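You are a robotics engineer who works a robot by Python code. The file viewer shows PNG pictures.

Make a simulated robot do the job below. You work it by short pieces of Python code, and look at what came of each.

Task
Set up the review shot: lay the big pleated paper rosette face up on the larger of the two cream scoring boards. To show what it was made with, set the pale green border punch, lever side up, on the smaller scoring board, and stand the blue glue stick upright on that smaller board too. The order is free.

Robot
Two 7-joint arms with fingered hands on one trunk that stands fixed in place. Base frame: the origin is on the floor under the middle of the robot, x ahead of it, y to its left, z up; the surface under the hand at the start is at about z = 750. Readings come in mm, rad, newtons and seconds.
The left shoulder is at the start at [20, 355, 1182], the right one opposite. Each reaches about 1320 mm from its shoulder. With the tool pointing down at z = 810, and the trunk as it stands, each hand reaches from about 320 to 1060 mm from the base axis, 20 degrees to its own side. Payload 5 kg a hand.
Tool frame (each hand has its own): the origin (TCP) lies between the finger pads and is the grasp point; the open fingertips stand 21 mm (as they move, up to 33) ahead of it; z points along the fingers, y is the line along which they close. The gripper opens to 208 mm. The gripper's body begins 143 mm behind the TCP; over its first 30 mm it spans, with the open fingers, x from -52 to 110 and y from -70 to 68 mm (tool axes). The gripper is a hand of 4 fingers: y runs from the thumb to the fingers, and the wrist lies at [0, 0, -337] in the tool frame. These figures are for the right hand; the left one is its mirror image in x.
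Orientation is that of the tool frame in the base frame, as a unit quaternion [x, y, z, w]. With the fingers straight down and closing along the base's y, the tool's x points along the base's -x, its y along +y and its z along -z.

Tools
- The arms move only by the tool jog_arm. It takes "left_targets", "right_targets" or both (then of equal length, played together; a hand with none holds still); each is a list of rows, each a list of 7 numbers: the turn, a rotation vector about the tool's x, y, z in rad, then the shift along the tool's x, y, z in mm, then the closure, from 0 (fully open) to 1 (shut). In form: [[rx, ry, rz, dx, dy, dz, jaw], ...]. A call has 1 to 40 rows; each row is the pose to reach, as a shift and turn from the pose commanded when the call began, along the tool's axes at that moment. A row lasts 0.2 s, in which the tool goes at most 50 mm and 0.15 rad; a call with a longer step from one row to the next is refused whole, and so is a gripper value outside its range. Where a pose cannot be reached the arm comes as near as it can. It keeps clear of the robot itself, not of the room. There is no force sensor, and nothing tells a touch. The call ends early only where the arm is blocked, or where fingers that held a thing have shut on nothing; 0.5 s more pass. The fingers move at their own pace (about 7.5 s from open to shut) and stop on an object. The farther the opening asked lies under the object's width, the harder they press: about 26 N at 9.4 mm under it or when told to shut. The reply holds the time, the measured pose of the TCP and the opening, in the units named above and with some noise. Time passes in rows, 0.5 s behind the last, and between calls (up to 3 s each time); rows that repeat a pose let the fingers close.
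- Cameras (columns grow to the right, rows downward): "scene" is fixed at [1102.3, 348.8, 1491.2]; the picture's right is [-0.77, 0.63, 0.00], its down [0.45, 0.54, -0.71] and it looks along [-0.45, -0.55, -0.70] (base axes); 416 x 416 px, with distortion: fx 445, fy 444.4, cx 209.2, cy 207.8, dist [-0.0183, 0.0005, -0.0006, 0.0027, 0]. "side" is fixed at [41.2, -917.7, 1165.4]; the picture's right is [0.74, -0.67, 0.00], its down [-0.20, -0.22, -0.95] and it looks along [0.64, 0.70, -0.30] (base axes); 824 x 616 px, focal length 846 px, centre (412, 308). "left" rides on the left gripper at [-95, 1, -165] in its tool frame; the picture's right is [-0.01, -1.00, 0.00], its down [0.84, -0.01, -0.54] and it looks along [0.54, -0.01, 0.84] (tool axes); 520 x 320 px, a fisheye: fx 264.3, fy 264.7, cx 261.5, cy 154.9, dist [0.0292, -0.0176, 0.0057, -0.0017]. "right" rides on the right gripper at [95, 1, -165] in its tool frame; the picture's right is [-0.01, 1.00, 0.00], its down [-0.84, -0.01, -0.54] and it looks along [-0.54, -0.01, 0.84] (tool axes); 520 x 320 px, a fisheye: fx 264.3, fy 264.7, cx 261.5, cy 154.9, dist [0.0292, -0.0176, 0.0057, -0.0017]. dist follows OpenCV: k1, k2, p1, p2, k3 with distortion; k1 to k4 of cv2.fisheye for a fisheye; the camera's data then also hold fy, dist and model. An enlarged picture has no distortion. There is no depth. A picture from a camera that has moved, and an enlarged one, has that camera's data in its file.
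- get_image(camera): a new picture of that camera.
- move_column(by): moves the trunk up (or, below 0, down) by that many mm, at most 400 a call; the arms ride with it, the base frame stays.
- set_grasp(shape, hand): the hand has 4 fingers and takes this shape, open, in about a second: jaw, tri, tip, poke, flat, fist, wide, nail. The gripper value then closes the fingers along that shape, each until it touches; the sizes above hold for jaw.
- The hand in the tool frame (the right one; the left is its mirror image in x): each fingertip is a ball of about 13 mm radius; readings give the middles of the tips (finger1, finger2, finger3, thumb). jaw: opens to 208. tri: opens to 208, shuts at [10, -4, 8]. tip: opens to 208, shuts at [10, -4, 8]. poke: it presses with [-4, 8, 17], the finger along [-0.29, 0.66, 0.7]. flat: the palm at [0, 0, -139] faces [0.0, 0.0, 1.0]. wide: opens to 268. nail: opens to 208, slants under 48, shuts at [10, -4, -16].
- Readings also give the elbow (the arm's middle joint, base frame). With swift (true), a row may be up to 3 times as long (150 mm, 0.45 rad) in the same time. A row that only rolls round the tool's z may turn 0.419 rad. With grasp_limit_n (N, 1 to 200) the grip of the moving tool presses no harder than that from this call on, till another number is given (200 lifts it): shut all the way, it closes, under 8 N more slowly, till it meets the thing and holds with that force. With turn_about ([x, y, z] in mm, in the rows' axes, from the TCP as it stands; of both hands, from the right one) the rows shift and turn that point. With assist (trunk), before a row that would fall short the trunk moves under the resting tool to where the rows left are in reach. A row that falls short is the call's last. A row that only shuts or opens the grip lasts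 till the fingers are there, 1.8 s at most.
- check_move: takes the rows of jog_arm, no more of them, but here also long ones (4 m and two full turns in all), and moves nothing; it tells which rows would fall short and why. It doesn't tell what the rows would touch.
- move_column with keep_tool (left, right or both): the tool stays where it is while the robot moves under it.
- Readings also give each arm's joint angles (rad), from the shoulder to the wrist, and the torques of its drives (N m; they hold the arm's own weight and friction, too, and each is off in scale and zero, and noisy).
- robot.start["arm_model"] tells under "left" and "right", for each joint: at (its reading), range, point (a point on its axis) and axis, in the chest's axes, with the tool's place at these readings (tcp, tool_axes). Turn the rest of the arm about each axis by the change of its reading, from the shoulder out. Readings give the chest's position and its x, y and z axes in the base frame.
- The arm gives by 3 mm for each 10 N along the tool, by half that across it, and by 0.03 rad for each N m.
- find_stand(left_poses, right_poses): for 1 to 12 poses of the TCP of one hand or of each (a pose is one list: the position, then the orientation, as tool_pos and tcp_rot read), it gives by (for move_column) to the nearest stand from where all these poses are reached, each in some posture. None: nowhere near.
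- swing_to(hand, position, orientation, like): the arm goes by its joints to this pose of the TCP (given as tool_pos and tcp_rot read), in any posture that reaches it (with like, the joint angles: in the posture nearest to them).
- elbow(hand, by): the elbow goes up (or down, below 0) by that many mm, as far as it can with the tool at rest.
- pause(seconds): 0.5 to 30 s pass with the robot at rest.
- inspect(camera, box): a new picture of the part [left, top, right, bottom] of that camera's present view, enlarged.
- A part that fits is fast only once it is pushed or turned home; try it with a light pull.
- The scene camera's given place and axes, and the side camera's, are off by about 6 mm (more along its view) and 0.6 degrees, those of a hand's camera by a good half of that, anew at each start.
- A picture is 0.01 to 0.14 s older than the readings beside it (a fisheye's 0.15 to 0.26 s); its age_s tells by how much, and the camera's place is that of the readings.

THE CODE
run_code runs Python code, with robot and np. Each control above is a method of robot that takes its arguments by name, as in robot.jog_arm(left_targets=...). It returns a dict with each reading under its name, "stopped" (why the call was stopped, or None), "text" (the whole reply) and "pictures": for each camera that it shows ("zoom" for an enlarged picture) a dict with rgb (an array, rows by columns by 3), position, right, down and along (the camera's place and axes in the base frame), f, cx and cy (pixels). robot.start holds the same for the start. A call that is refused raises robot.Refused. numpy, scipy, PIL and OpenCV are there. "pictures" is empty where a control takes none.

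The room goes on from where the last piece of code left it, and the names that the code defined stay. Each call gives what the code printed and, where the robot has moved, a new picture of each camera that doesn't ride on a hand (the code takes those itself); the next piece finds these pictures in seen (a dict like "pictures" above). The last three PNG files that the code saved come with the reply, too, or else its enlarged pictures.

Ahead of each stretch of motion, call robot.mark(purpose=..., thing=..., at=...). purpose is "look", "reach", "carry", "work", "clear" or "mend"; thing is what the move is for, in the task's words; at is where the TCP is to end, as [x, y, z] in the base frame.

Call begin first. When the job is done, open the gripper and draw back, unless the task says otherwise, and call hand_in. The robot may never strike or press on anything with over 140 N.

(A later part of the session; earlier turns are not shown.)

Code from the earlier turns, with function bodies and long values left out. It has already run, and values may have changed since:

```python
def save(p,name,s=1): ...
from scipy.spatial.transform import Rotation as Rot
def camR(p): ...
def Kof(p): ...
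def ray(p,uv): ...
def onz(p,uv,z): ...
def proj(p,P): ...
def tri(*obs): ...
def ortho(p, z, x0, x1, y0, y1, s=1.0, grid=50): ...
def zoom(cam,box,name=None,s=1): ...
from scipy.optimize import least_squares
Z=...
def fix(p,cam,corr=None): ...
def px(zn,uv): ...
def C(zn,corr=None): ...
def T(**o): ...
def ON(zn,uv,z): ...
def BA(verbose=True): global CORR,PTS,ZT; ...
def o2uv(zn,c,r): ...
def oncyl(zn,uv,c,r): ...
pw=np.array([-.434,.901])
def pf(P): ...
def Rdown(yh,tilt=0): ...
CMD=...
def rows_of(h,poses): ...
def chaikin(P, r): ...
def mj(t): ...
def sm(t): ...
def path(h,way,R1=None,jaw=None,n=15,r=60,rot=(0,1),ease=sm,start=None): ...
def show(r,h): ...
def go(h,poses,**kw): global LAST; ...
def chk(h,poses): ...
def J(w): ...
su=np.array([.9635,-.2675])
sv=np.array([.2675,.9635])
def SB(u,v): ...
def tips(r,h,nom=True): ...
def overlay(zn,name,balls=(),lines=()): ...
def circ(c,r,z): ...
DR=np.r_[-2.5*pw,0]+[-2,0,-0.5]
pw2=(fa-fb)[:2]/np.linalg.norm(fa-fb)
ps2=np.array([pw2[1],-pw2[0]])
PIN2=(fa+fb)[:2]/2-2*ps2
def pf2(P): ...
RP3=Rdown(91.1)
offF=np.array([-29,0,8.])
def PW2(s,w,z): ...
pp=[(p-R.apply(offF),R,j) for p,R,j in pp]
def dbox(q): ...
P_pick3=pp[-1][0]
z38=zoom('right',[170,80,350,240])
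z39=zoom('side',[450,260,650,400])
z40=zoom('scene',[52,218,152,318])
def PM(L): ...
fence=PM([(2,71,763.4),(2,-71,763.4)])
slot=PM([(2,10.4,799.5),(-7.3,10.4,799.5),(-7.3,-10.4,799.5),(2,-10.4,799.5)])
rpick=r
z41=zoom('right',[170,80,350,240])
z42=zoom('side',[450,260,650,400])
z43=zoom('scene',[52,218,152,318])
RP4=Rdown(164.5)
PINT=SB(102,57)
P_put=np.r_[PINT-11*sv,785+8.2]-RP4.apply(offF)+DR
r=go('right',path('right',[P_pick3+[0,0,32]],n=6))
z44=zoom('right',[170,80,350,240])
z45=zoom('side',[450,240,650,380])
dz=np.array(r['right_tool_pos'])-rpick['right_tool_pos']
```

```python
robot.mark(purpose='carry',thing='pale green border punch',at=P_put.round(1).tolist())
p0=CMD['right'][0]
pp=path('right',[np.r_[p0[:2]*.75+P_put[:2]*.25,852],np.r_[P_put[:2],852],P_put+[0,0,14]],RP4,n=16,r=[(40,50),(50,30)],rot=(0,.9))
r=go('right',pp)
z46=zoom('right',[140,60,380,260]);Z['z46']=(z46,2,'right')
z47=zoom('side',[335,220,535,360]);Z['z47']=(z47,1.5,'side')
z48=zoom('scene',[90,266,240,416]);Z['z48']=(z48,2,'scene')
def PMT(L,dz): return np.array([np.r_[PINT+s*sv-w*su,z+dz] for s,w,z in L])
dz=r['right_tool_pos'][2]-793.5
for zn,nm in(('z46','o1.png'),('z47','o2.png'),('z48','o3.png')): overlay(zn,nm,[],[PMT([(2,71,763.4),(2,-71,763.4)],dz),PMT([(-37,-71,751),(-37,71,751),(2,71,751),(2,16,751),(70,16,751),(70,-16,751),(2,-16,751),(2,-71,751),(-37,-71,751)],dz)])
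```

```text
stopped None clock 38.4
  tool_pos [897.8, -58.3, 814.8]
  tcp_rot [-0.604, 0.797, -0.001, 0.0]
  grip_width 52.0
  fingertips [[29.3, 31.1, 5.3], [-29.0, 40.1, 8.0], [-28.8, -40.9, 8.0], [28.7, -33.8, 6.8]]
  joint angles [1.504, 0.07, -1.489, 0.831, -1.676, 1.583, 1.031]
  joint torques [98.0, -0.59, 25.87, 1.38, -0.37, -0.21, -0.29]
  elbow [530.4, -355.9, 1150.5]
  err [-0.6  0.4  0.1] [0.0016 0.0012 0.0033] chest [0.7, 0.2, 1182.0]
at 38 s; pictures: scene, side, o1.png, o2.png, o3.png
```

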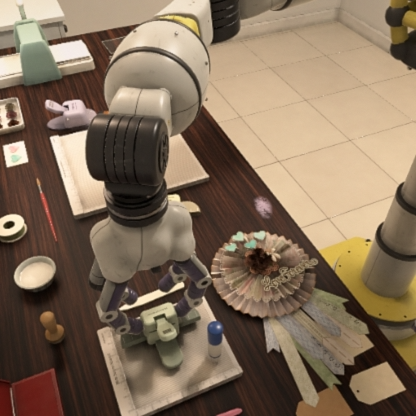

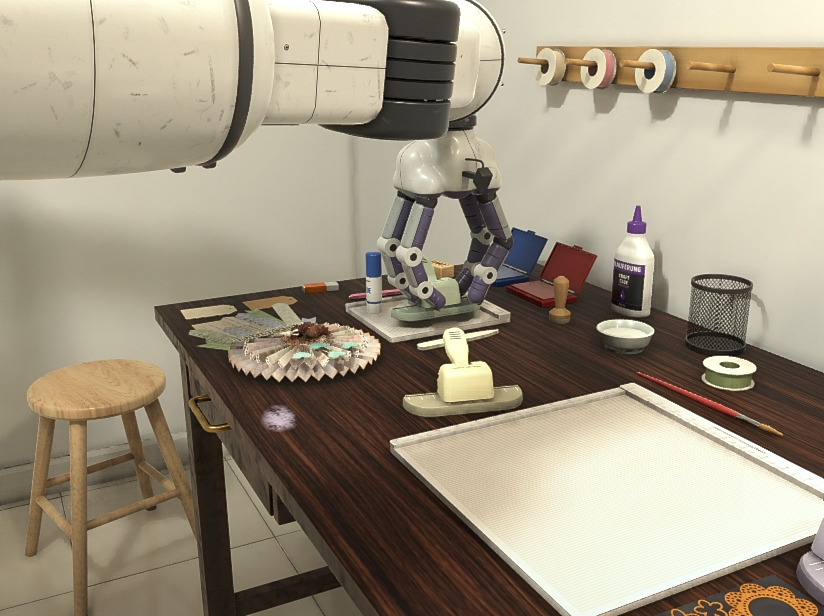

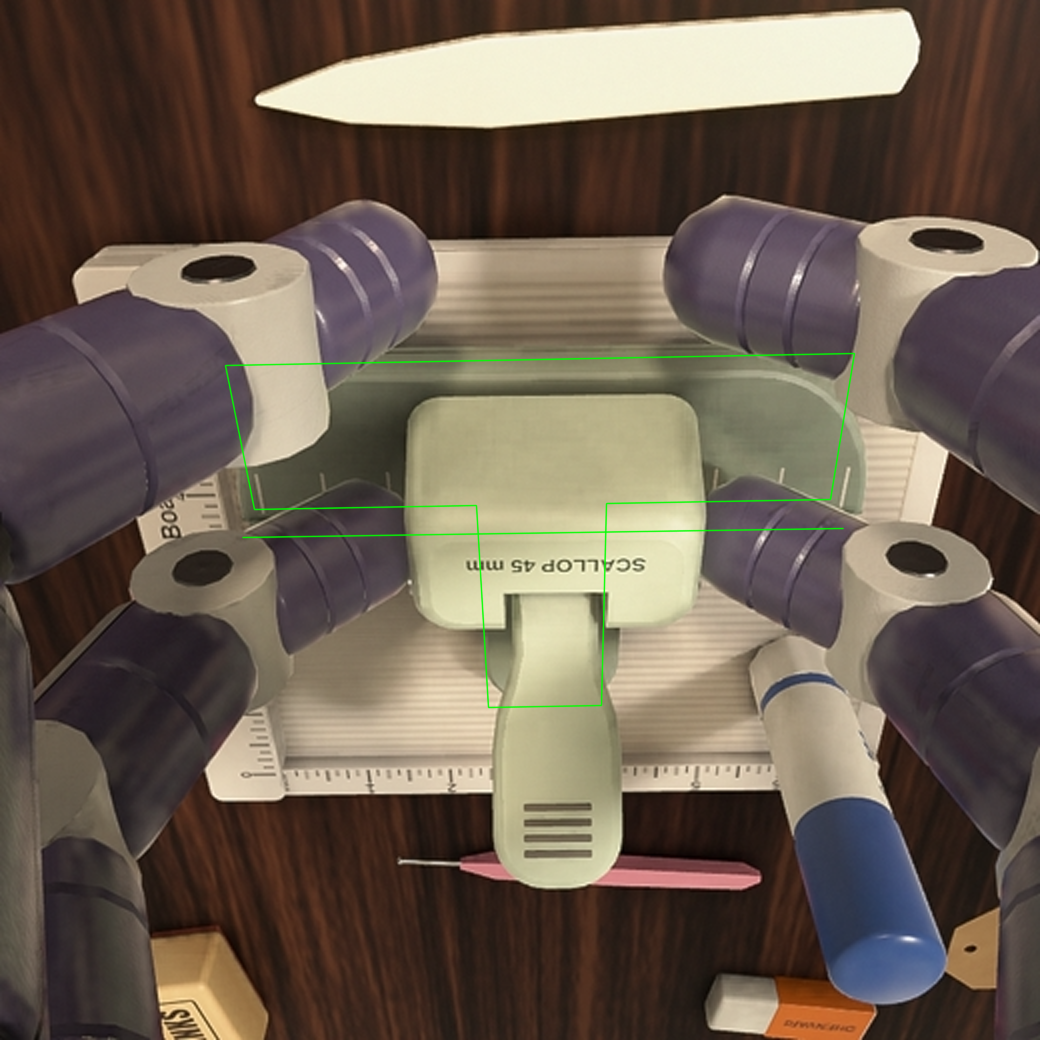

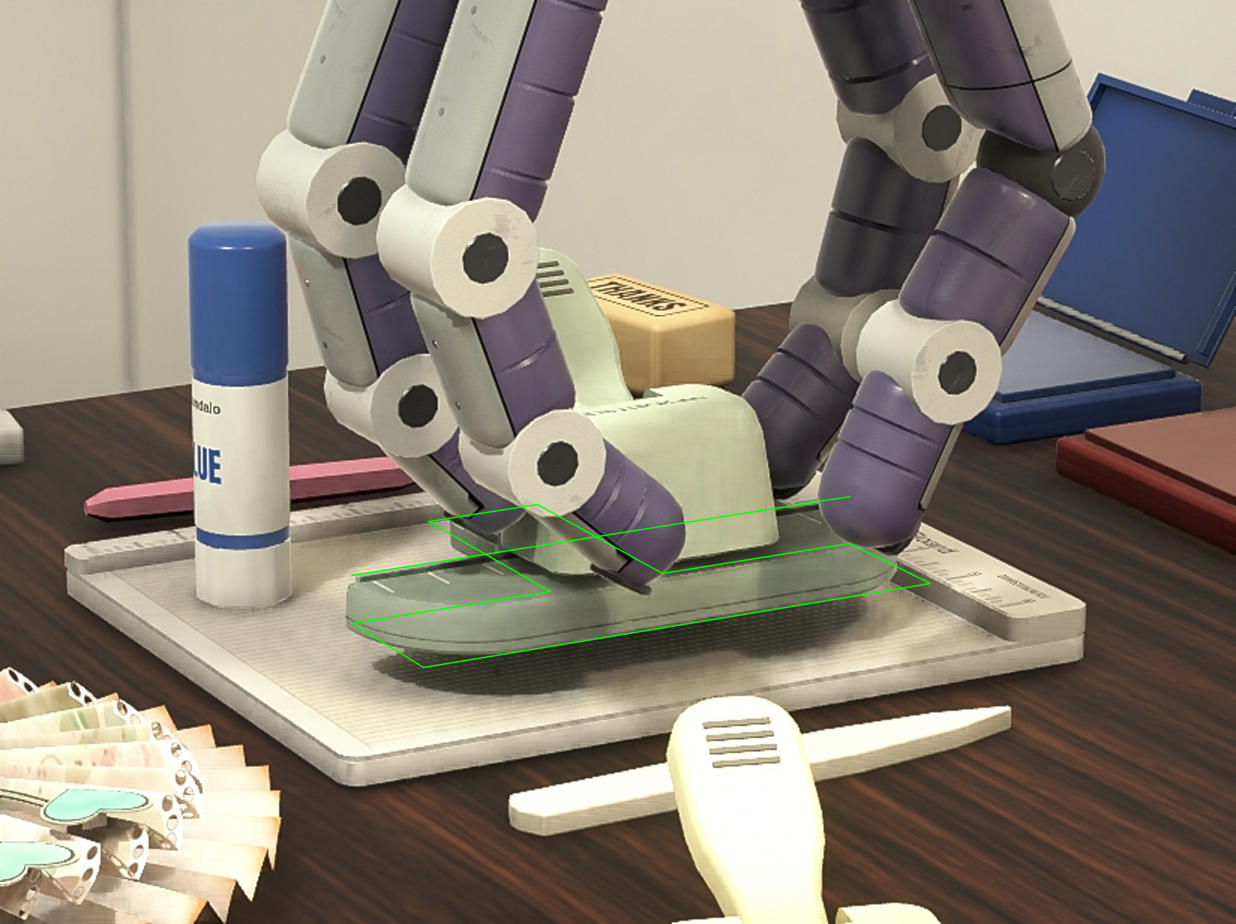

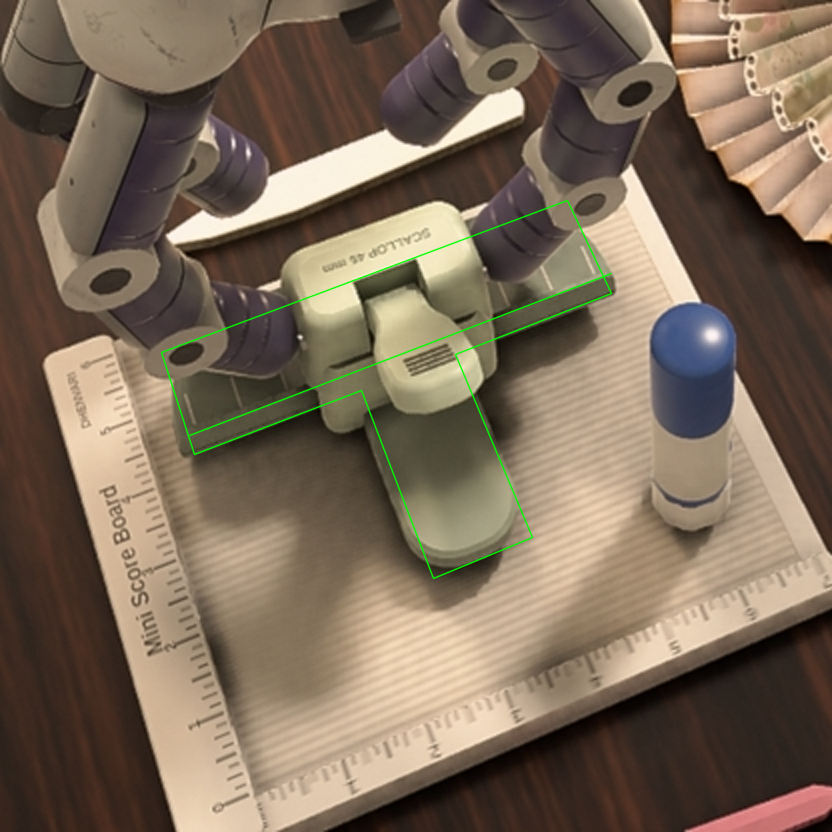

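```python
P_put[2]=801.3;P_put[:2]+=-2*su+2*sv
robot.mark(purpose='carry',thing='pale green border punch',at=P_put.round(1).tolist())
r=go('right',path('right',[P_put],n=5))
robot.mark(purpose='clear',thing='pale green border punch',at=(P_put+[0,0,85]).round(1).tolist())
r=go('right',[(P_put,RP4,J(90))])
z49=zoom('side',[335,220,535,360],'a.png',1.5)
z50=zoom('scene',[90,266,240,416],'b.png',2)
# tails outline
tl=[(756,104),(723,199),(366,141),(324,188),(371,255),(385,368),(402,454),(449,508),(483,604),(555,718),(615,815),(669,836),(842,855),(1008,730),(990,240)]
RC=np.array([673.5,-7.2])
TL=np.array([ON('z15',a,752.5)[:2] for a in tl])-RC
print(np.c_[np.hypot(*TL.T),np.degrees(np.arctan2(TL[:,1],TL[:,0]))].round(0))
BB0=np.array([484.5,-612.1]);bu=np.array([300.4,-85.3]);bu/=np.linalg.norm(bu);bv=np.array([-bu[1],bu[0]])
for P in([870.7,-393.8],[572.3,-308.8],[784.9,-697.4]): print(((P-BB0)@bu).round(1),((P-BB0)@bv).round(1))
for D in range(60,181,10):
    a=np.radians(D);M=np.array([[np.cos(a),-np.sin(a)],[np.sin(a),np.cos(a)]]);B=np.array([bu,bv]).T
    t=TL@M.T@B;f=np.radians(np.array([10,38,190,218])+D);F=120.5*np.c_[np.cos(f),np.sin(f)]@B
    cu=311-max(115,F[:,0].max()+22,t[:,0].max()+8);cv=315-max(115,F[:,1].max()+22,t[:,1].max()+8)
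    print(D,round(cu),round(cv),'overhang near',round(-(cu+t[:,0].min())),'right',round(-(cv+t[:,1].min())))
```

```text
stopped None clock 39.7
  tool_pos [897.4, -55.7, 802.8]
  tcp_rot [-0.603, 0.798, 0.0, 0.0]
  grip_width 52.0
  fingertips [[29.3, 31.1, 5.3], [-29.0, 40.1, 8.0], [-28.8, -40.9, 8.0], [28.7, -33.8, 6.8]]
  joint angles [1.492, 0.066, -1.492, 0.826, -1.681, 1.569, 1.031]
  joint torques [95.92, -0.77, 25.83, 2.59, -0.24, -0.32, -0.34]
  elbow [531.3, -348.6, 1143.2]
  err [0.4 0.5 1.5] [0.     0.     0.0061] chest [0.6, 0.4, 1182.0]
stopped None clock 40.6
  tool_pos [897.3, -55.7, 802.9]
  tcp_rot [-0.603, 0.798, 0.0, 0.001]
  grip_width 90.2
  fingertips [[29.1, 58.6, 8.1], [-29.4, 57.4, 7.9], [-29.4, -57.3, 8.7], [29.2, -58.3, 8.4]]
  joint angles [1.492, 0.068, -1.492, 0.829, -1.681, 1.567, 1.033]
  joint torques [93.82, -1.47, 24.08, 2.65, -0.24, 0.04, -0.16]
  elbow [533.9, -354.0, 1144.5]
  err [0.3 0.5 1.6] [ 0.0012 -0.0016  0.0061] chest [0.6, 0.3, 1182.0]
[[171.  49.]
 [171.  56.]
 [261.  61.]
 [271.  64.]
 [258.  67.]
 [255.  73.]
 [252.  77.]
 [241.  81.]
 [238.  87.]
 [228.  96.]
 [225. 105.]
 [214. 109.]
 [172. 120.]
 [106. 122.]
 [104.  46.]]
311.9 315.5
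1.6 315.7
312.3 0.0
60 196 129 overhang near 31 right -82
70 196 165 overhang near 46 right -90
80 196 177 overhang near 58 right -76
90 192 185 overhang near 75 right -61
100 181 195 overhang near 90 right -45
110 173 200 overhang near 93 right -25
120 169 200 overhang near 85 right -3
130 169 200 overhang near 66 right 13
140 172 200 overhang near 36 right 22
150 169 200 overhang near 9 right 27
160 169 200 overhang near -27 right 42
170 173 200 overhang near -72 right 54
180 179 196 overhang near -106 right 71
at 41 s; pictures: scene, side, a.png, b.png
```

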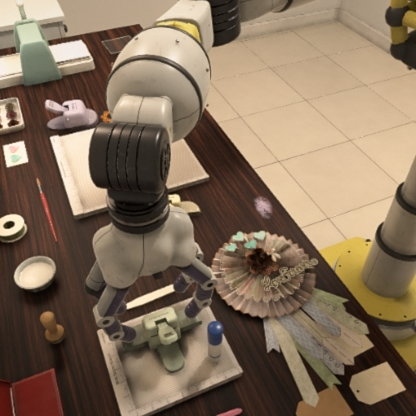

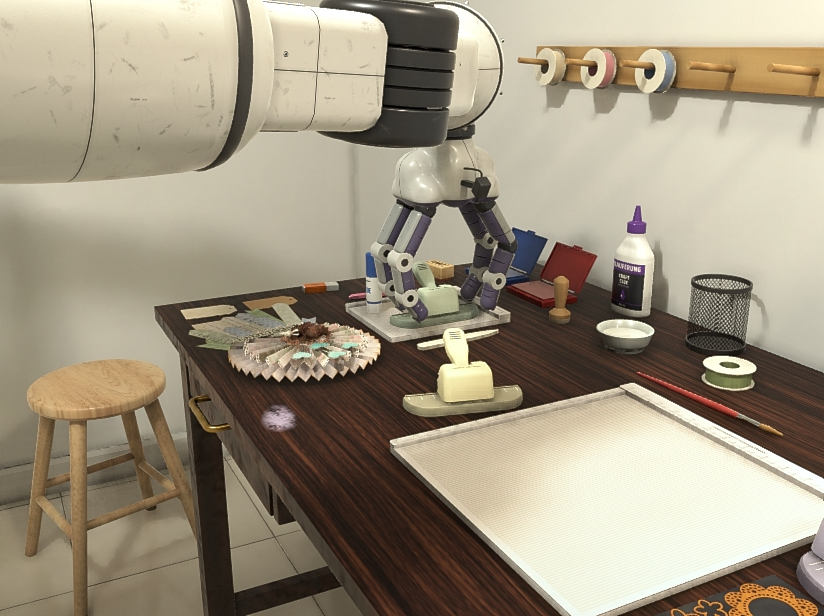

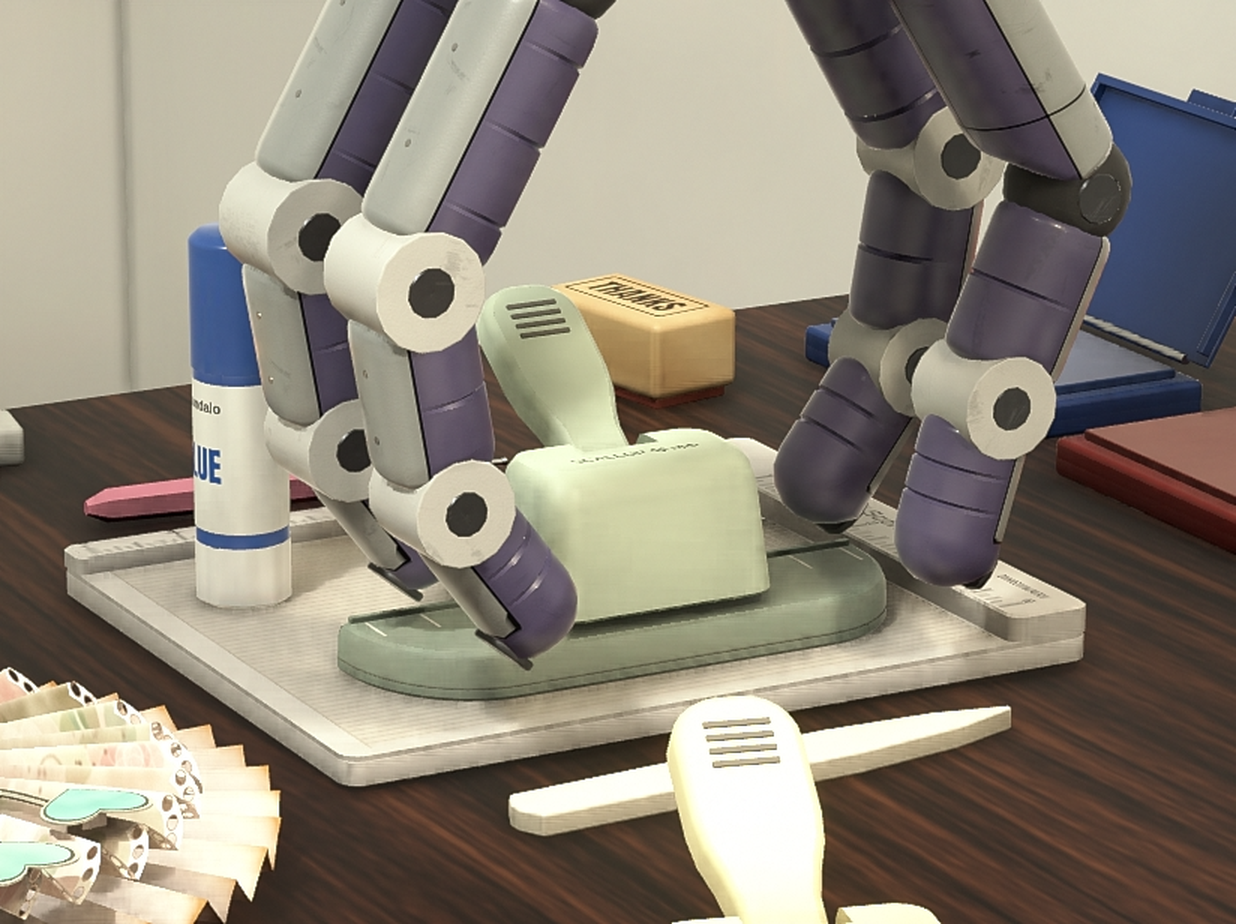

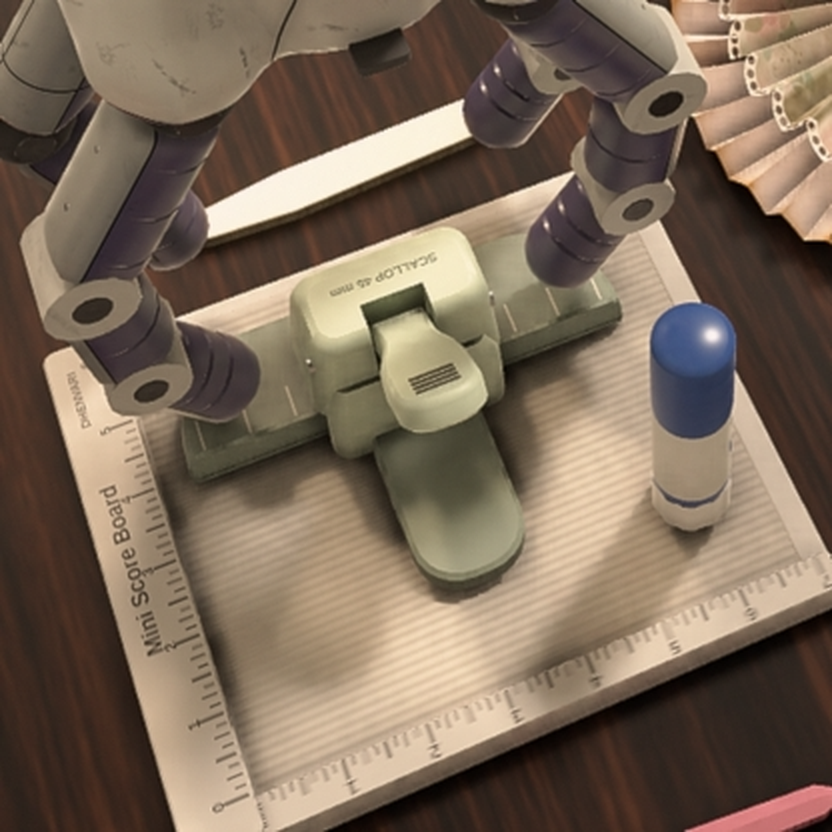

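```python
RR1=Rdown(204.5)
R_pick=np.r_[RC+[1.0,-2.0],773.0]
pp=path('right',[np.r_[P_put[:2],925],np.r_[R_pick[:2],925],np.r_[R_pick[:2],800]],RR1,0,n=24,r=[(45,60),(55,55)],rot=(.25,.8))
pp=[(p,R,J(90) if k<3 else 0) for k,(p,R,j) in enumerate(pp)]
# clearance of the fingers from the glue stick and the lever
GS=np.array([862.5,68]);LV=np.r_[SB(100,112)]
mn=1e9
for k,(p,R,j) in enumerate(pp):
    for w in (58,90,117):
        for sx in(29,-29):
            for sy in(1,-1):
                q=p+R.apply([sx,sy*w,8])
                for c_,zt,rr in((GS,857,13),(LV,840,17)):
                    mn=min(mn,np.hypot(max(np.linalg.norm(q[:2]-c_)-rr,0),max(q[2]-zt,0))-15)
print('clearance',mn)
t=robot.check_move(right_targets=rows_of('right',pp))['text'];print(t)
if t.startswith('every') and mn>20:
    robot.mark(purpose='reach',thing='big pleated paper rosette',at=R_pick.round(1).tolist())
    r=go('right',pp)
    z51=robot.get_image(camera='right')['pictures']['right'];Z['z51']=(z51,2.5,'right')
    z52=zoom('side',[200,260,420,410]);Z['z52']=(z52,1.5,'side')
    z53=zoom('scene',[180,195,345,360]);Z['z53']=(z53,2.5,'scene')
    for zn,nm in(('z51','o1.png'),('z52','o2.png'),('z53','o3.png')): overlay(zn,nm,list(tips(r,'right')+[-1,2,0]),[circ(RC,104.6,766)])
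```

```text
clearance 52.54407144595652
every row is in reach
right fingertips at the last pose, as now bent (base frame): [[635.0, -59.0, 793.0], [611.0, -6.0, 793.0], [716.0, 42.0, 793.0], [740.0, -11.0, 793.0]]
stopped None clock 45.7
  tool_pos [674.9, -8.2, 801.7]
  tcp_rot [0.839, -0.543, -0.001, -0.002]
  grip_width 206.7
  fingertips [[28.8, 117.0, 7.4], [-29.6, 116.6, 7.1], [-28.5, -116.7, 8.7], [29.1, -116.9, 8.1]]
  joint angles [1.457, 0.267, -1.51, 1.583, -1.679, 1.6, 0.888]
  joint torques [79.22, -1.34, 34.6, 2.29, -0.31, -0.25, -0.05]
  elbow [518.0, -452.3, 1125.4]
  err [0.4 1.  1.7] [ 0.0023 -0.0038  0.0056] chest [0.6, 0.3, 1182.0]
at 46 s; pictures: scene, side, o1.png, o2.png, o3.png
```

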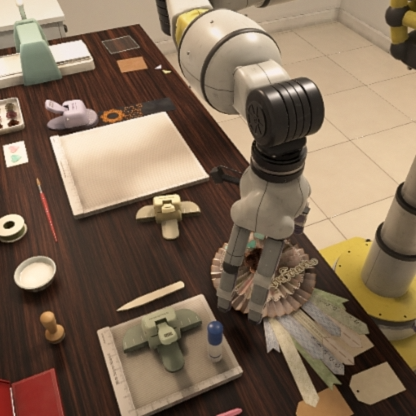

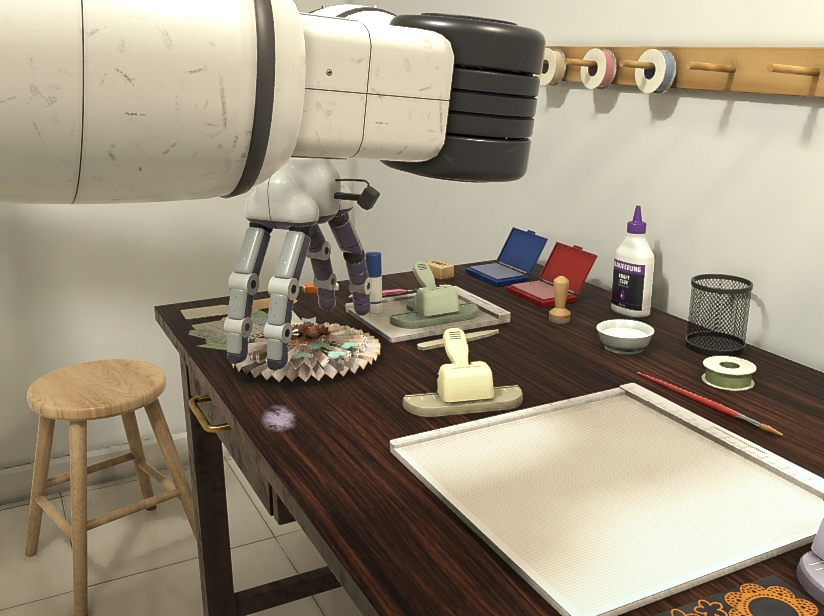

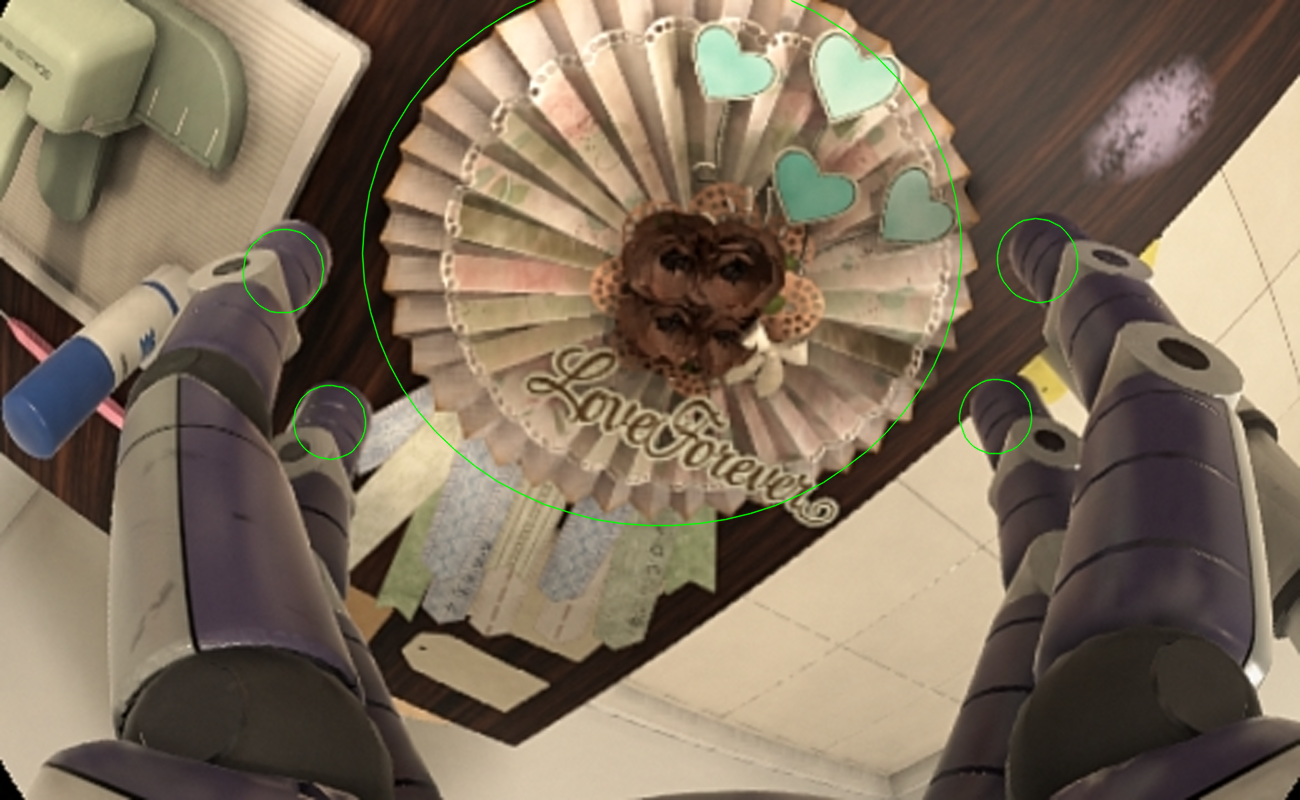

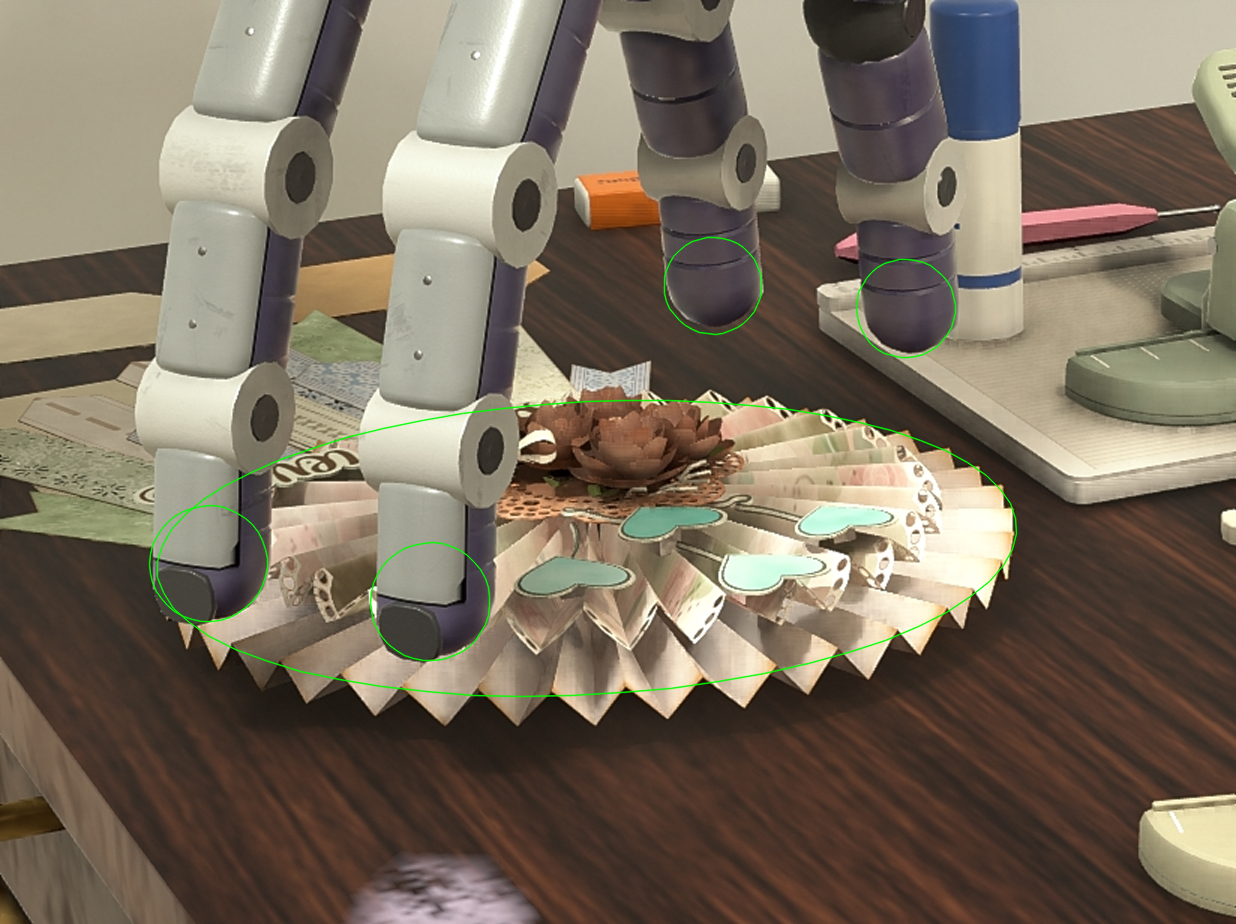

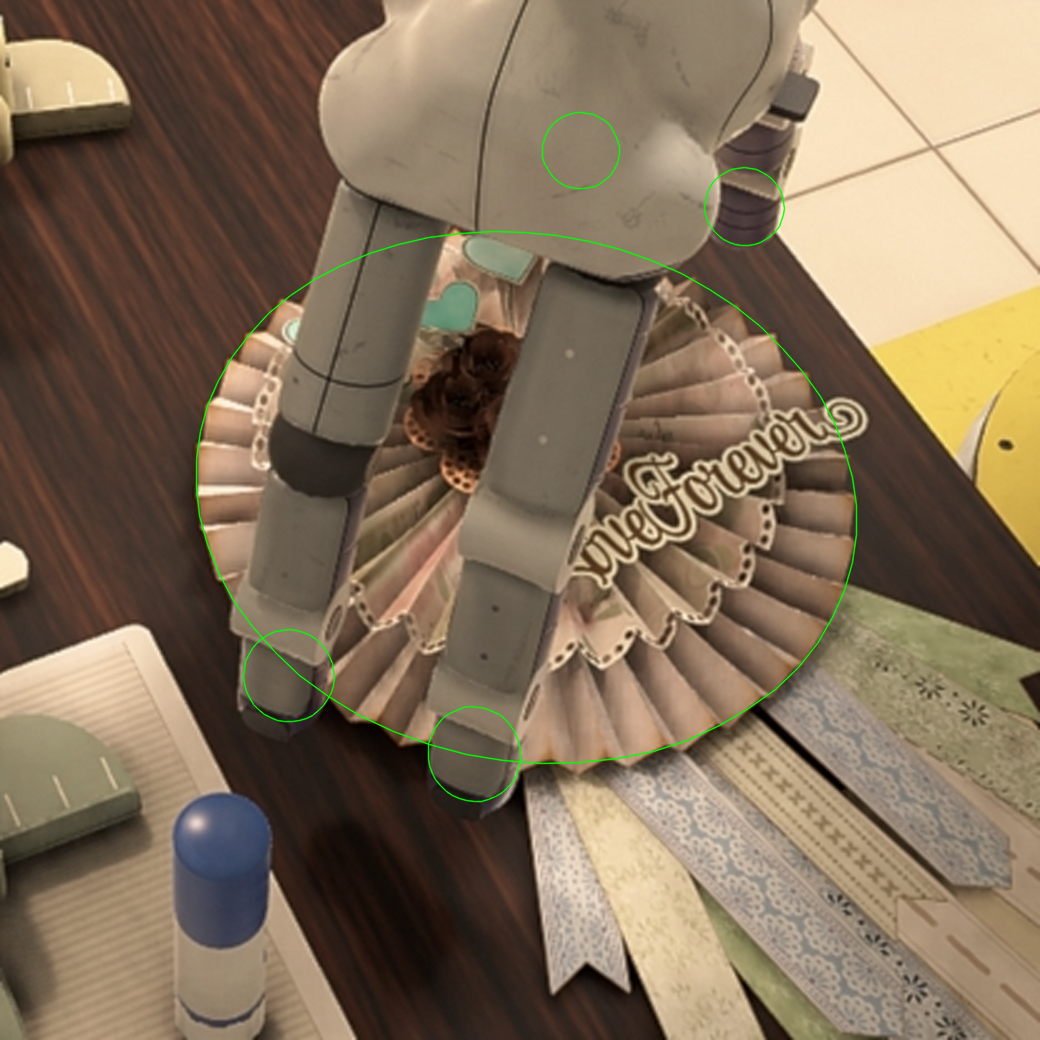

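```python
z54=zoom('right',[90,60,220,200],'a.png',2);Z['z54']=(z54,2,'right')
z55=zoom('right',[320,60,450,200],'b.png',2);Z['z55']=(z55,2,'right')
z56=zoom('scene',[200,270,290,345],'c.png',2.5);Z['z56']=(z56,2.5,'scene')
for z in(z51,z54,z55): print(z['position'],z['right'],z['along'])
tp=tips(r,'right')
for zn in('z54','z55'): print((proj(C(zn),tp)+.5)*2-.5)
```

```text
[712.  -95.7 967. ] [-9.183e-01 -3.958e-01  4.000e-04] [-0.2146  0.497  -0.8408]
[712.  -95.7 967. ] [-9.183e-01 -3.958e-01  4.000e-04] [-0.2146  0.497  -0.8408]
[712.  -95.7 967. ] [-9.183e-01 -3.958e-01  4.000e-04] [-0.2146  0.497  -0.8408]
[[2378.21141805  334.29468988]
 [2222.60904583  774.98828107]
 [ 416.14521667  789.77958103]
 [ 251.7997243   368.08632793]]
[[  671.3848656    352.79903913]
 [  524.92999227   767.58528662]
 [-1175.33606086   781.50704071]
 [-1330.02006679   384.60414595]]
at 46 s; pictures: a.png, b.png, c.png
```

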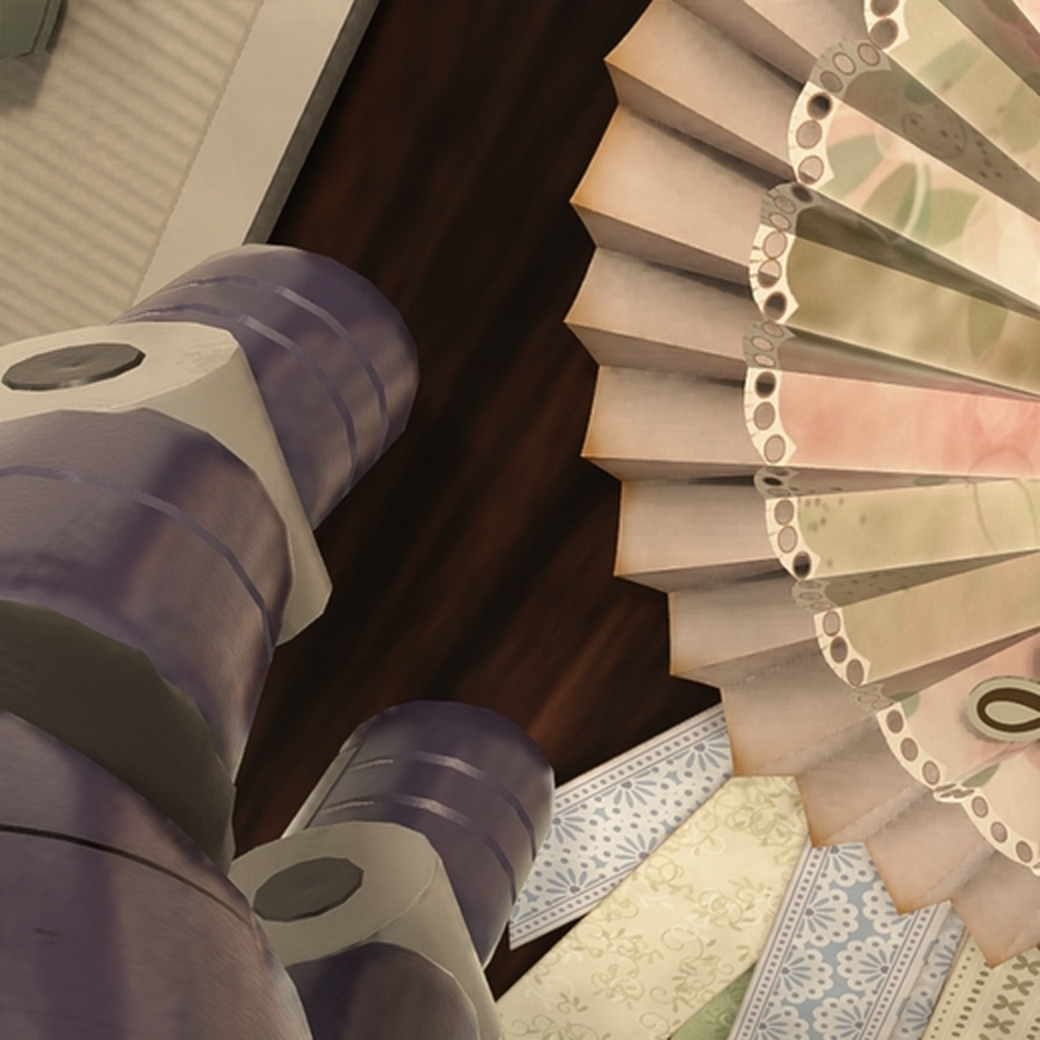

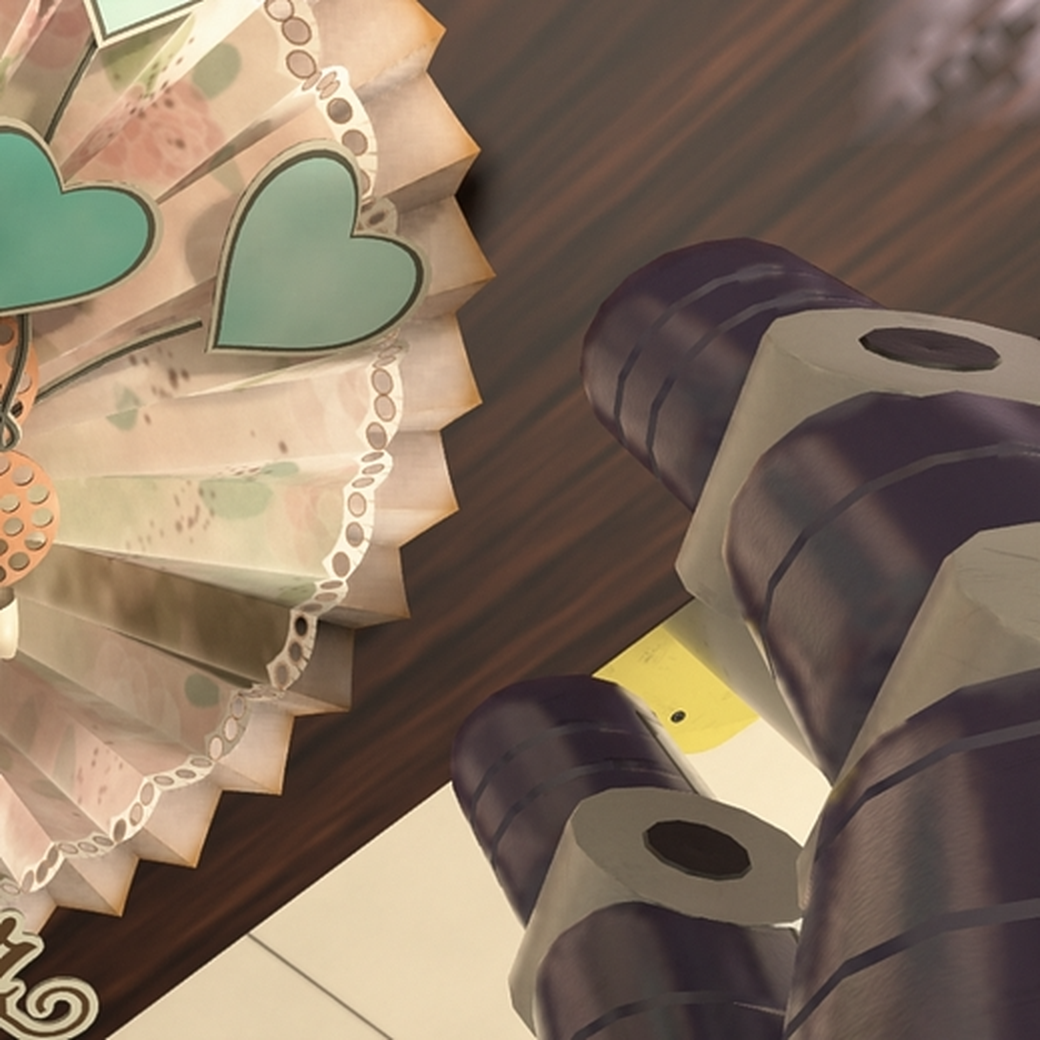

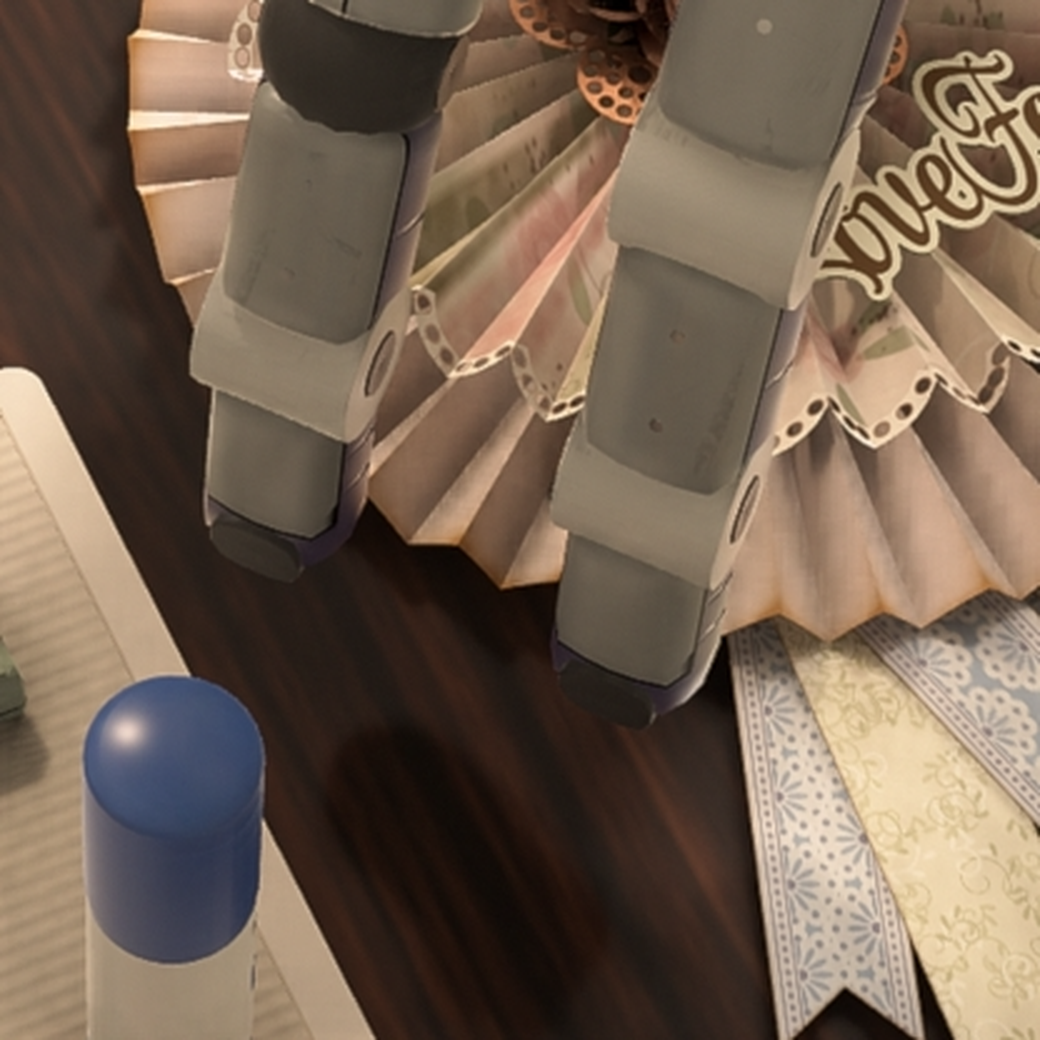

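```python
Rm=Rot.from_quat(r['right_tcp_rot']);pm=np.array(r['right_tool_pos'])
def tf(P): return Rm.inv().apply(np.array(P)-pm)
rimL=[(605,61),(570,202),(565,322),(582,455),(614,574),(670,674),(732,776),(810,847),(901,914),(994,967)]
rimR=[(446,30),(481,150),(496,276),(483,401),(458,509),(410,618),(350,709),(281,794),(195,867),(121,917)]
for zt in(764,766,768):
    P=tf([ON('z54',a,zt) for a in rimL]+[ON('z55',a,zt) for a in rimR])
    s=least_squares(lambda v:np.hypot(P[:,0]-v[0],P[:,1]-v[1])-v[2],[0,0,104]);print(zt,s.x.round(1),np.abs(s.fun).max().round(1))
# fingertip silhouettes -> offset of the real fingers in this camera's frame
sil={3:('z54',[(417,365),(405,318),(375,283),(330,255),(290,246)]),2:('z54',[(554,780),(545,748),(515,718),(470,703)]),0:('z55',[(583,365),(595,315),(630,277),(680,248)]),1:('z55',[(451,760),(462,722),(495,692),(540,677)])}
def res(v):
    o=[]
    for i,(zn,uvs) in sil.items():
        c_=tp[i]+Rm.apply([v[0],v[1],0]);p=C(zn)
        for uv in uvs:
            d=ray(p,px(zn,uv))[0];o.append(np.linalg.norm(np.cross(c_-p['position'],d))-v[2])
    return o
s=least_squares(res,[0,0,12.5]);print('finger offset',s.x.round(2),np.round(s.fun,1))
print('RC in tool',tf(np.r_[RC,766]).round(1))
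print('board edge',tf(ON('z54',(300,125),759.4)).round(1),tf(ON('z54',(248,235),759.4)).round(1),'tail',tf(ON('z54',(720,705),755)).round(1),tf(ON('z54',(560,785),755)).round(1))
print('heartD',ON('z55',(207,351),784.4),PTS['hD'].round(1),'btail2',ON('z54',(510,949),755),PTS['btail2'].round(1))
```

```text
764 [ -0.4   8.5 106. ] 1.2
766 [  0.5   8.4 104.9] 1.2
768 [  1.4   8.3 103.9] 1.1
finger offset [-0.03  4.27 12.59] [-0.1  0.4  0.5  0.6  0.5 -0.1 -0.1 -0.5 -1.1 -0.1 -0.  -0.3 -0.1  0.2
  0.3  0.1 -0.1]
RC in tool [-1.3  0.9 35.7]
board edge [  47.3 -122.8   42.4] [  34.1 -134.1   42.5] tail [-40.2 -90.8  47.1] [ -54.8 -119.3   47.2]
heartD [625.1 -59.6 784.4] [630.5 -54.6 784.4] btail2 [763.4 128.8 755. ] [768.7 134.8 755. ]
at 46 s; pictures: none, as the robot has not moved
```

```python
p0=CMD['right'][0]
R_pick=np.r_[(p0+RR1.apply([0,3.6,0]))[:2],771.8]
robot.mark(purpose='reach',thing='big pleated paper rosette',at=R_pick.round(1).tolist())
r=go('right',path('right',[np.r_[R_pick[:2],788],R_pick],n=7,r=6))
z57=zoom('right',[90,60,220,200],'a.png',1.5);Z['z57']=(z57,1.5,'right')
z58=zoom('right',[320,60,450,200],'b.png',1.5);Z['z58']=(z58,1.5,'right')
z59=zoom('side',[210,290,400,410],'c.png',1.5);Z['z59']=(z59,1.5,'side')
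```

```text
stopped None clock 47.4
  tool_pos [671.8, -10.0, 772.6]
  tcp_rot [0.839, -0.543, -0.001, -0.002]
  grip_width 206.7
  fingertips [[28.8, 117.0, 7.4], [-29.6, 116.6, 7.1], [-28.5, -116.7, 8.7], [29.1, -116.9, 8.1]]
  joint angles [1.429, 0.272, -1.529, 1.587, -1.707, 1.573, 0.89]
  joint torques [80.01, -1.95, 34.52, 3.19, -0.57, -0.14, -0.15]
  elbow [516.1, -457.1, 1111.5]
  err [0.6 0.7 0.8] [ 0.0023 -0.0038  0.0056] chest [0.7, 0.3, 1182.0]
at 47 s; pictures: scene, side, a.png, b.png, c.png
```

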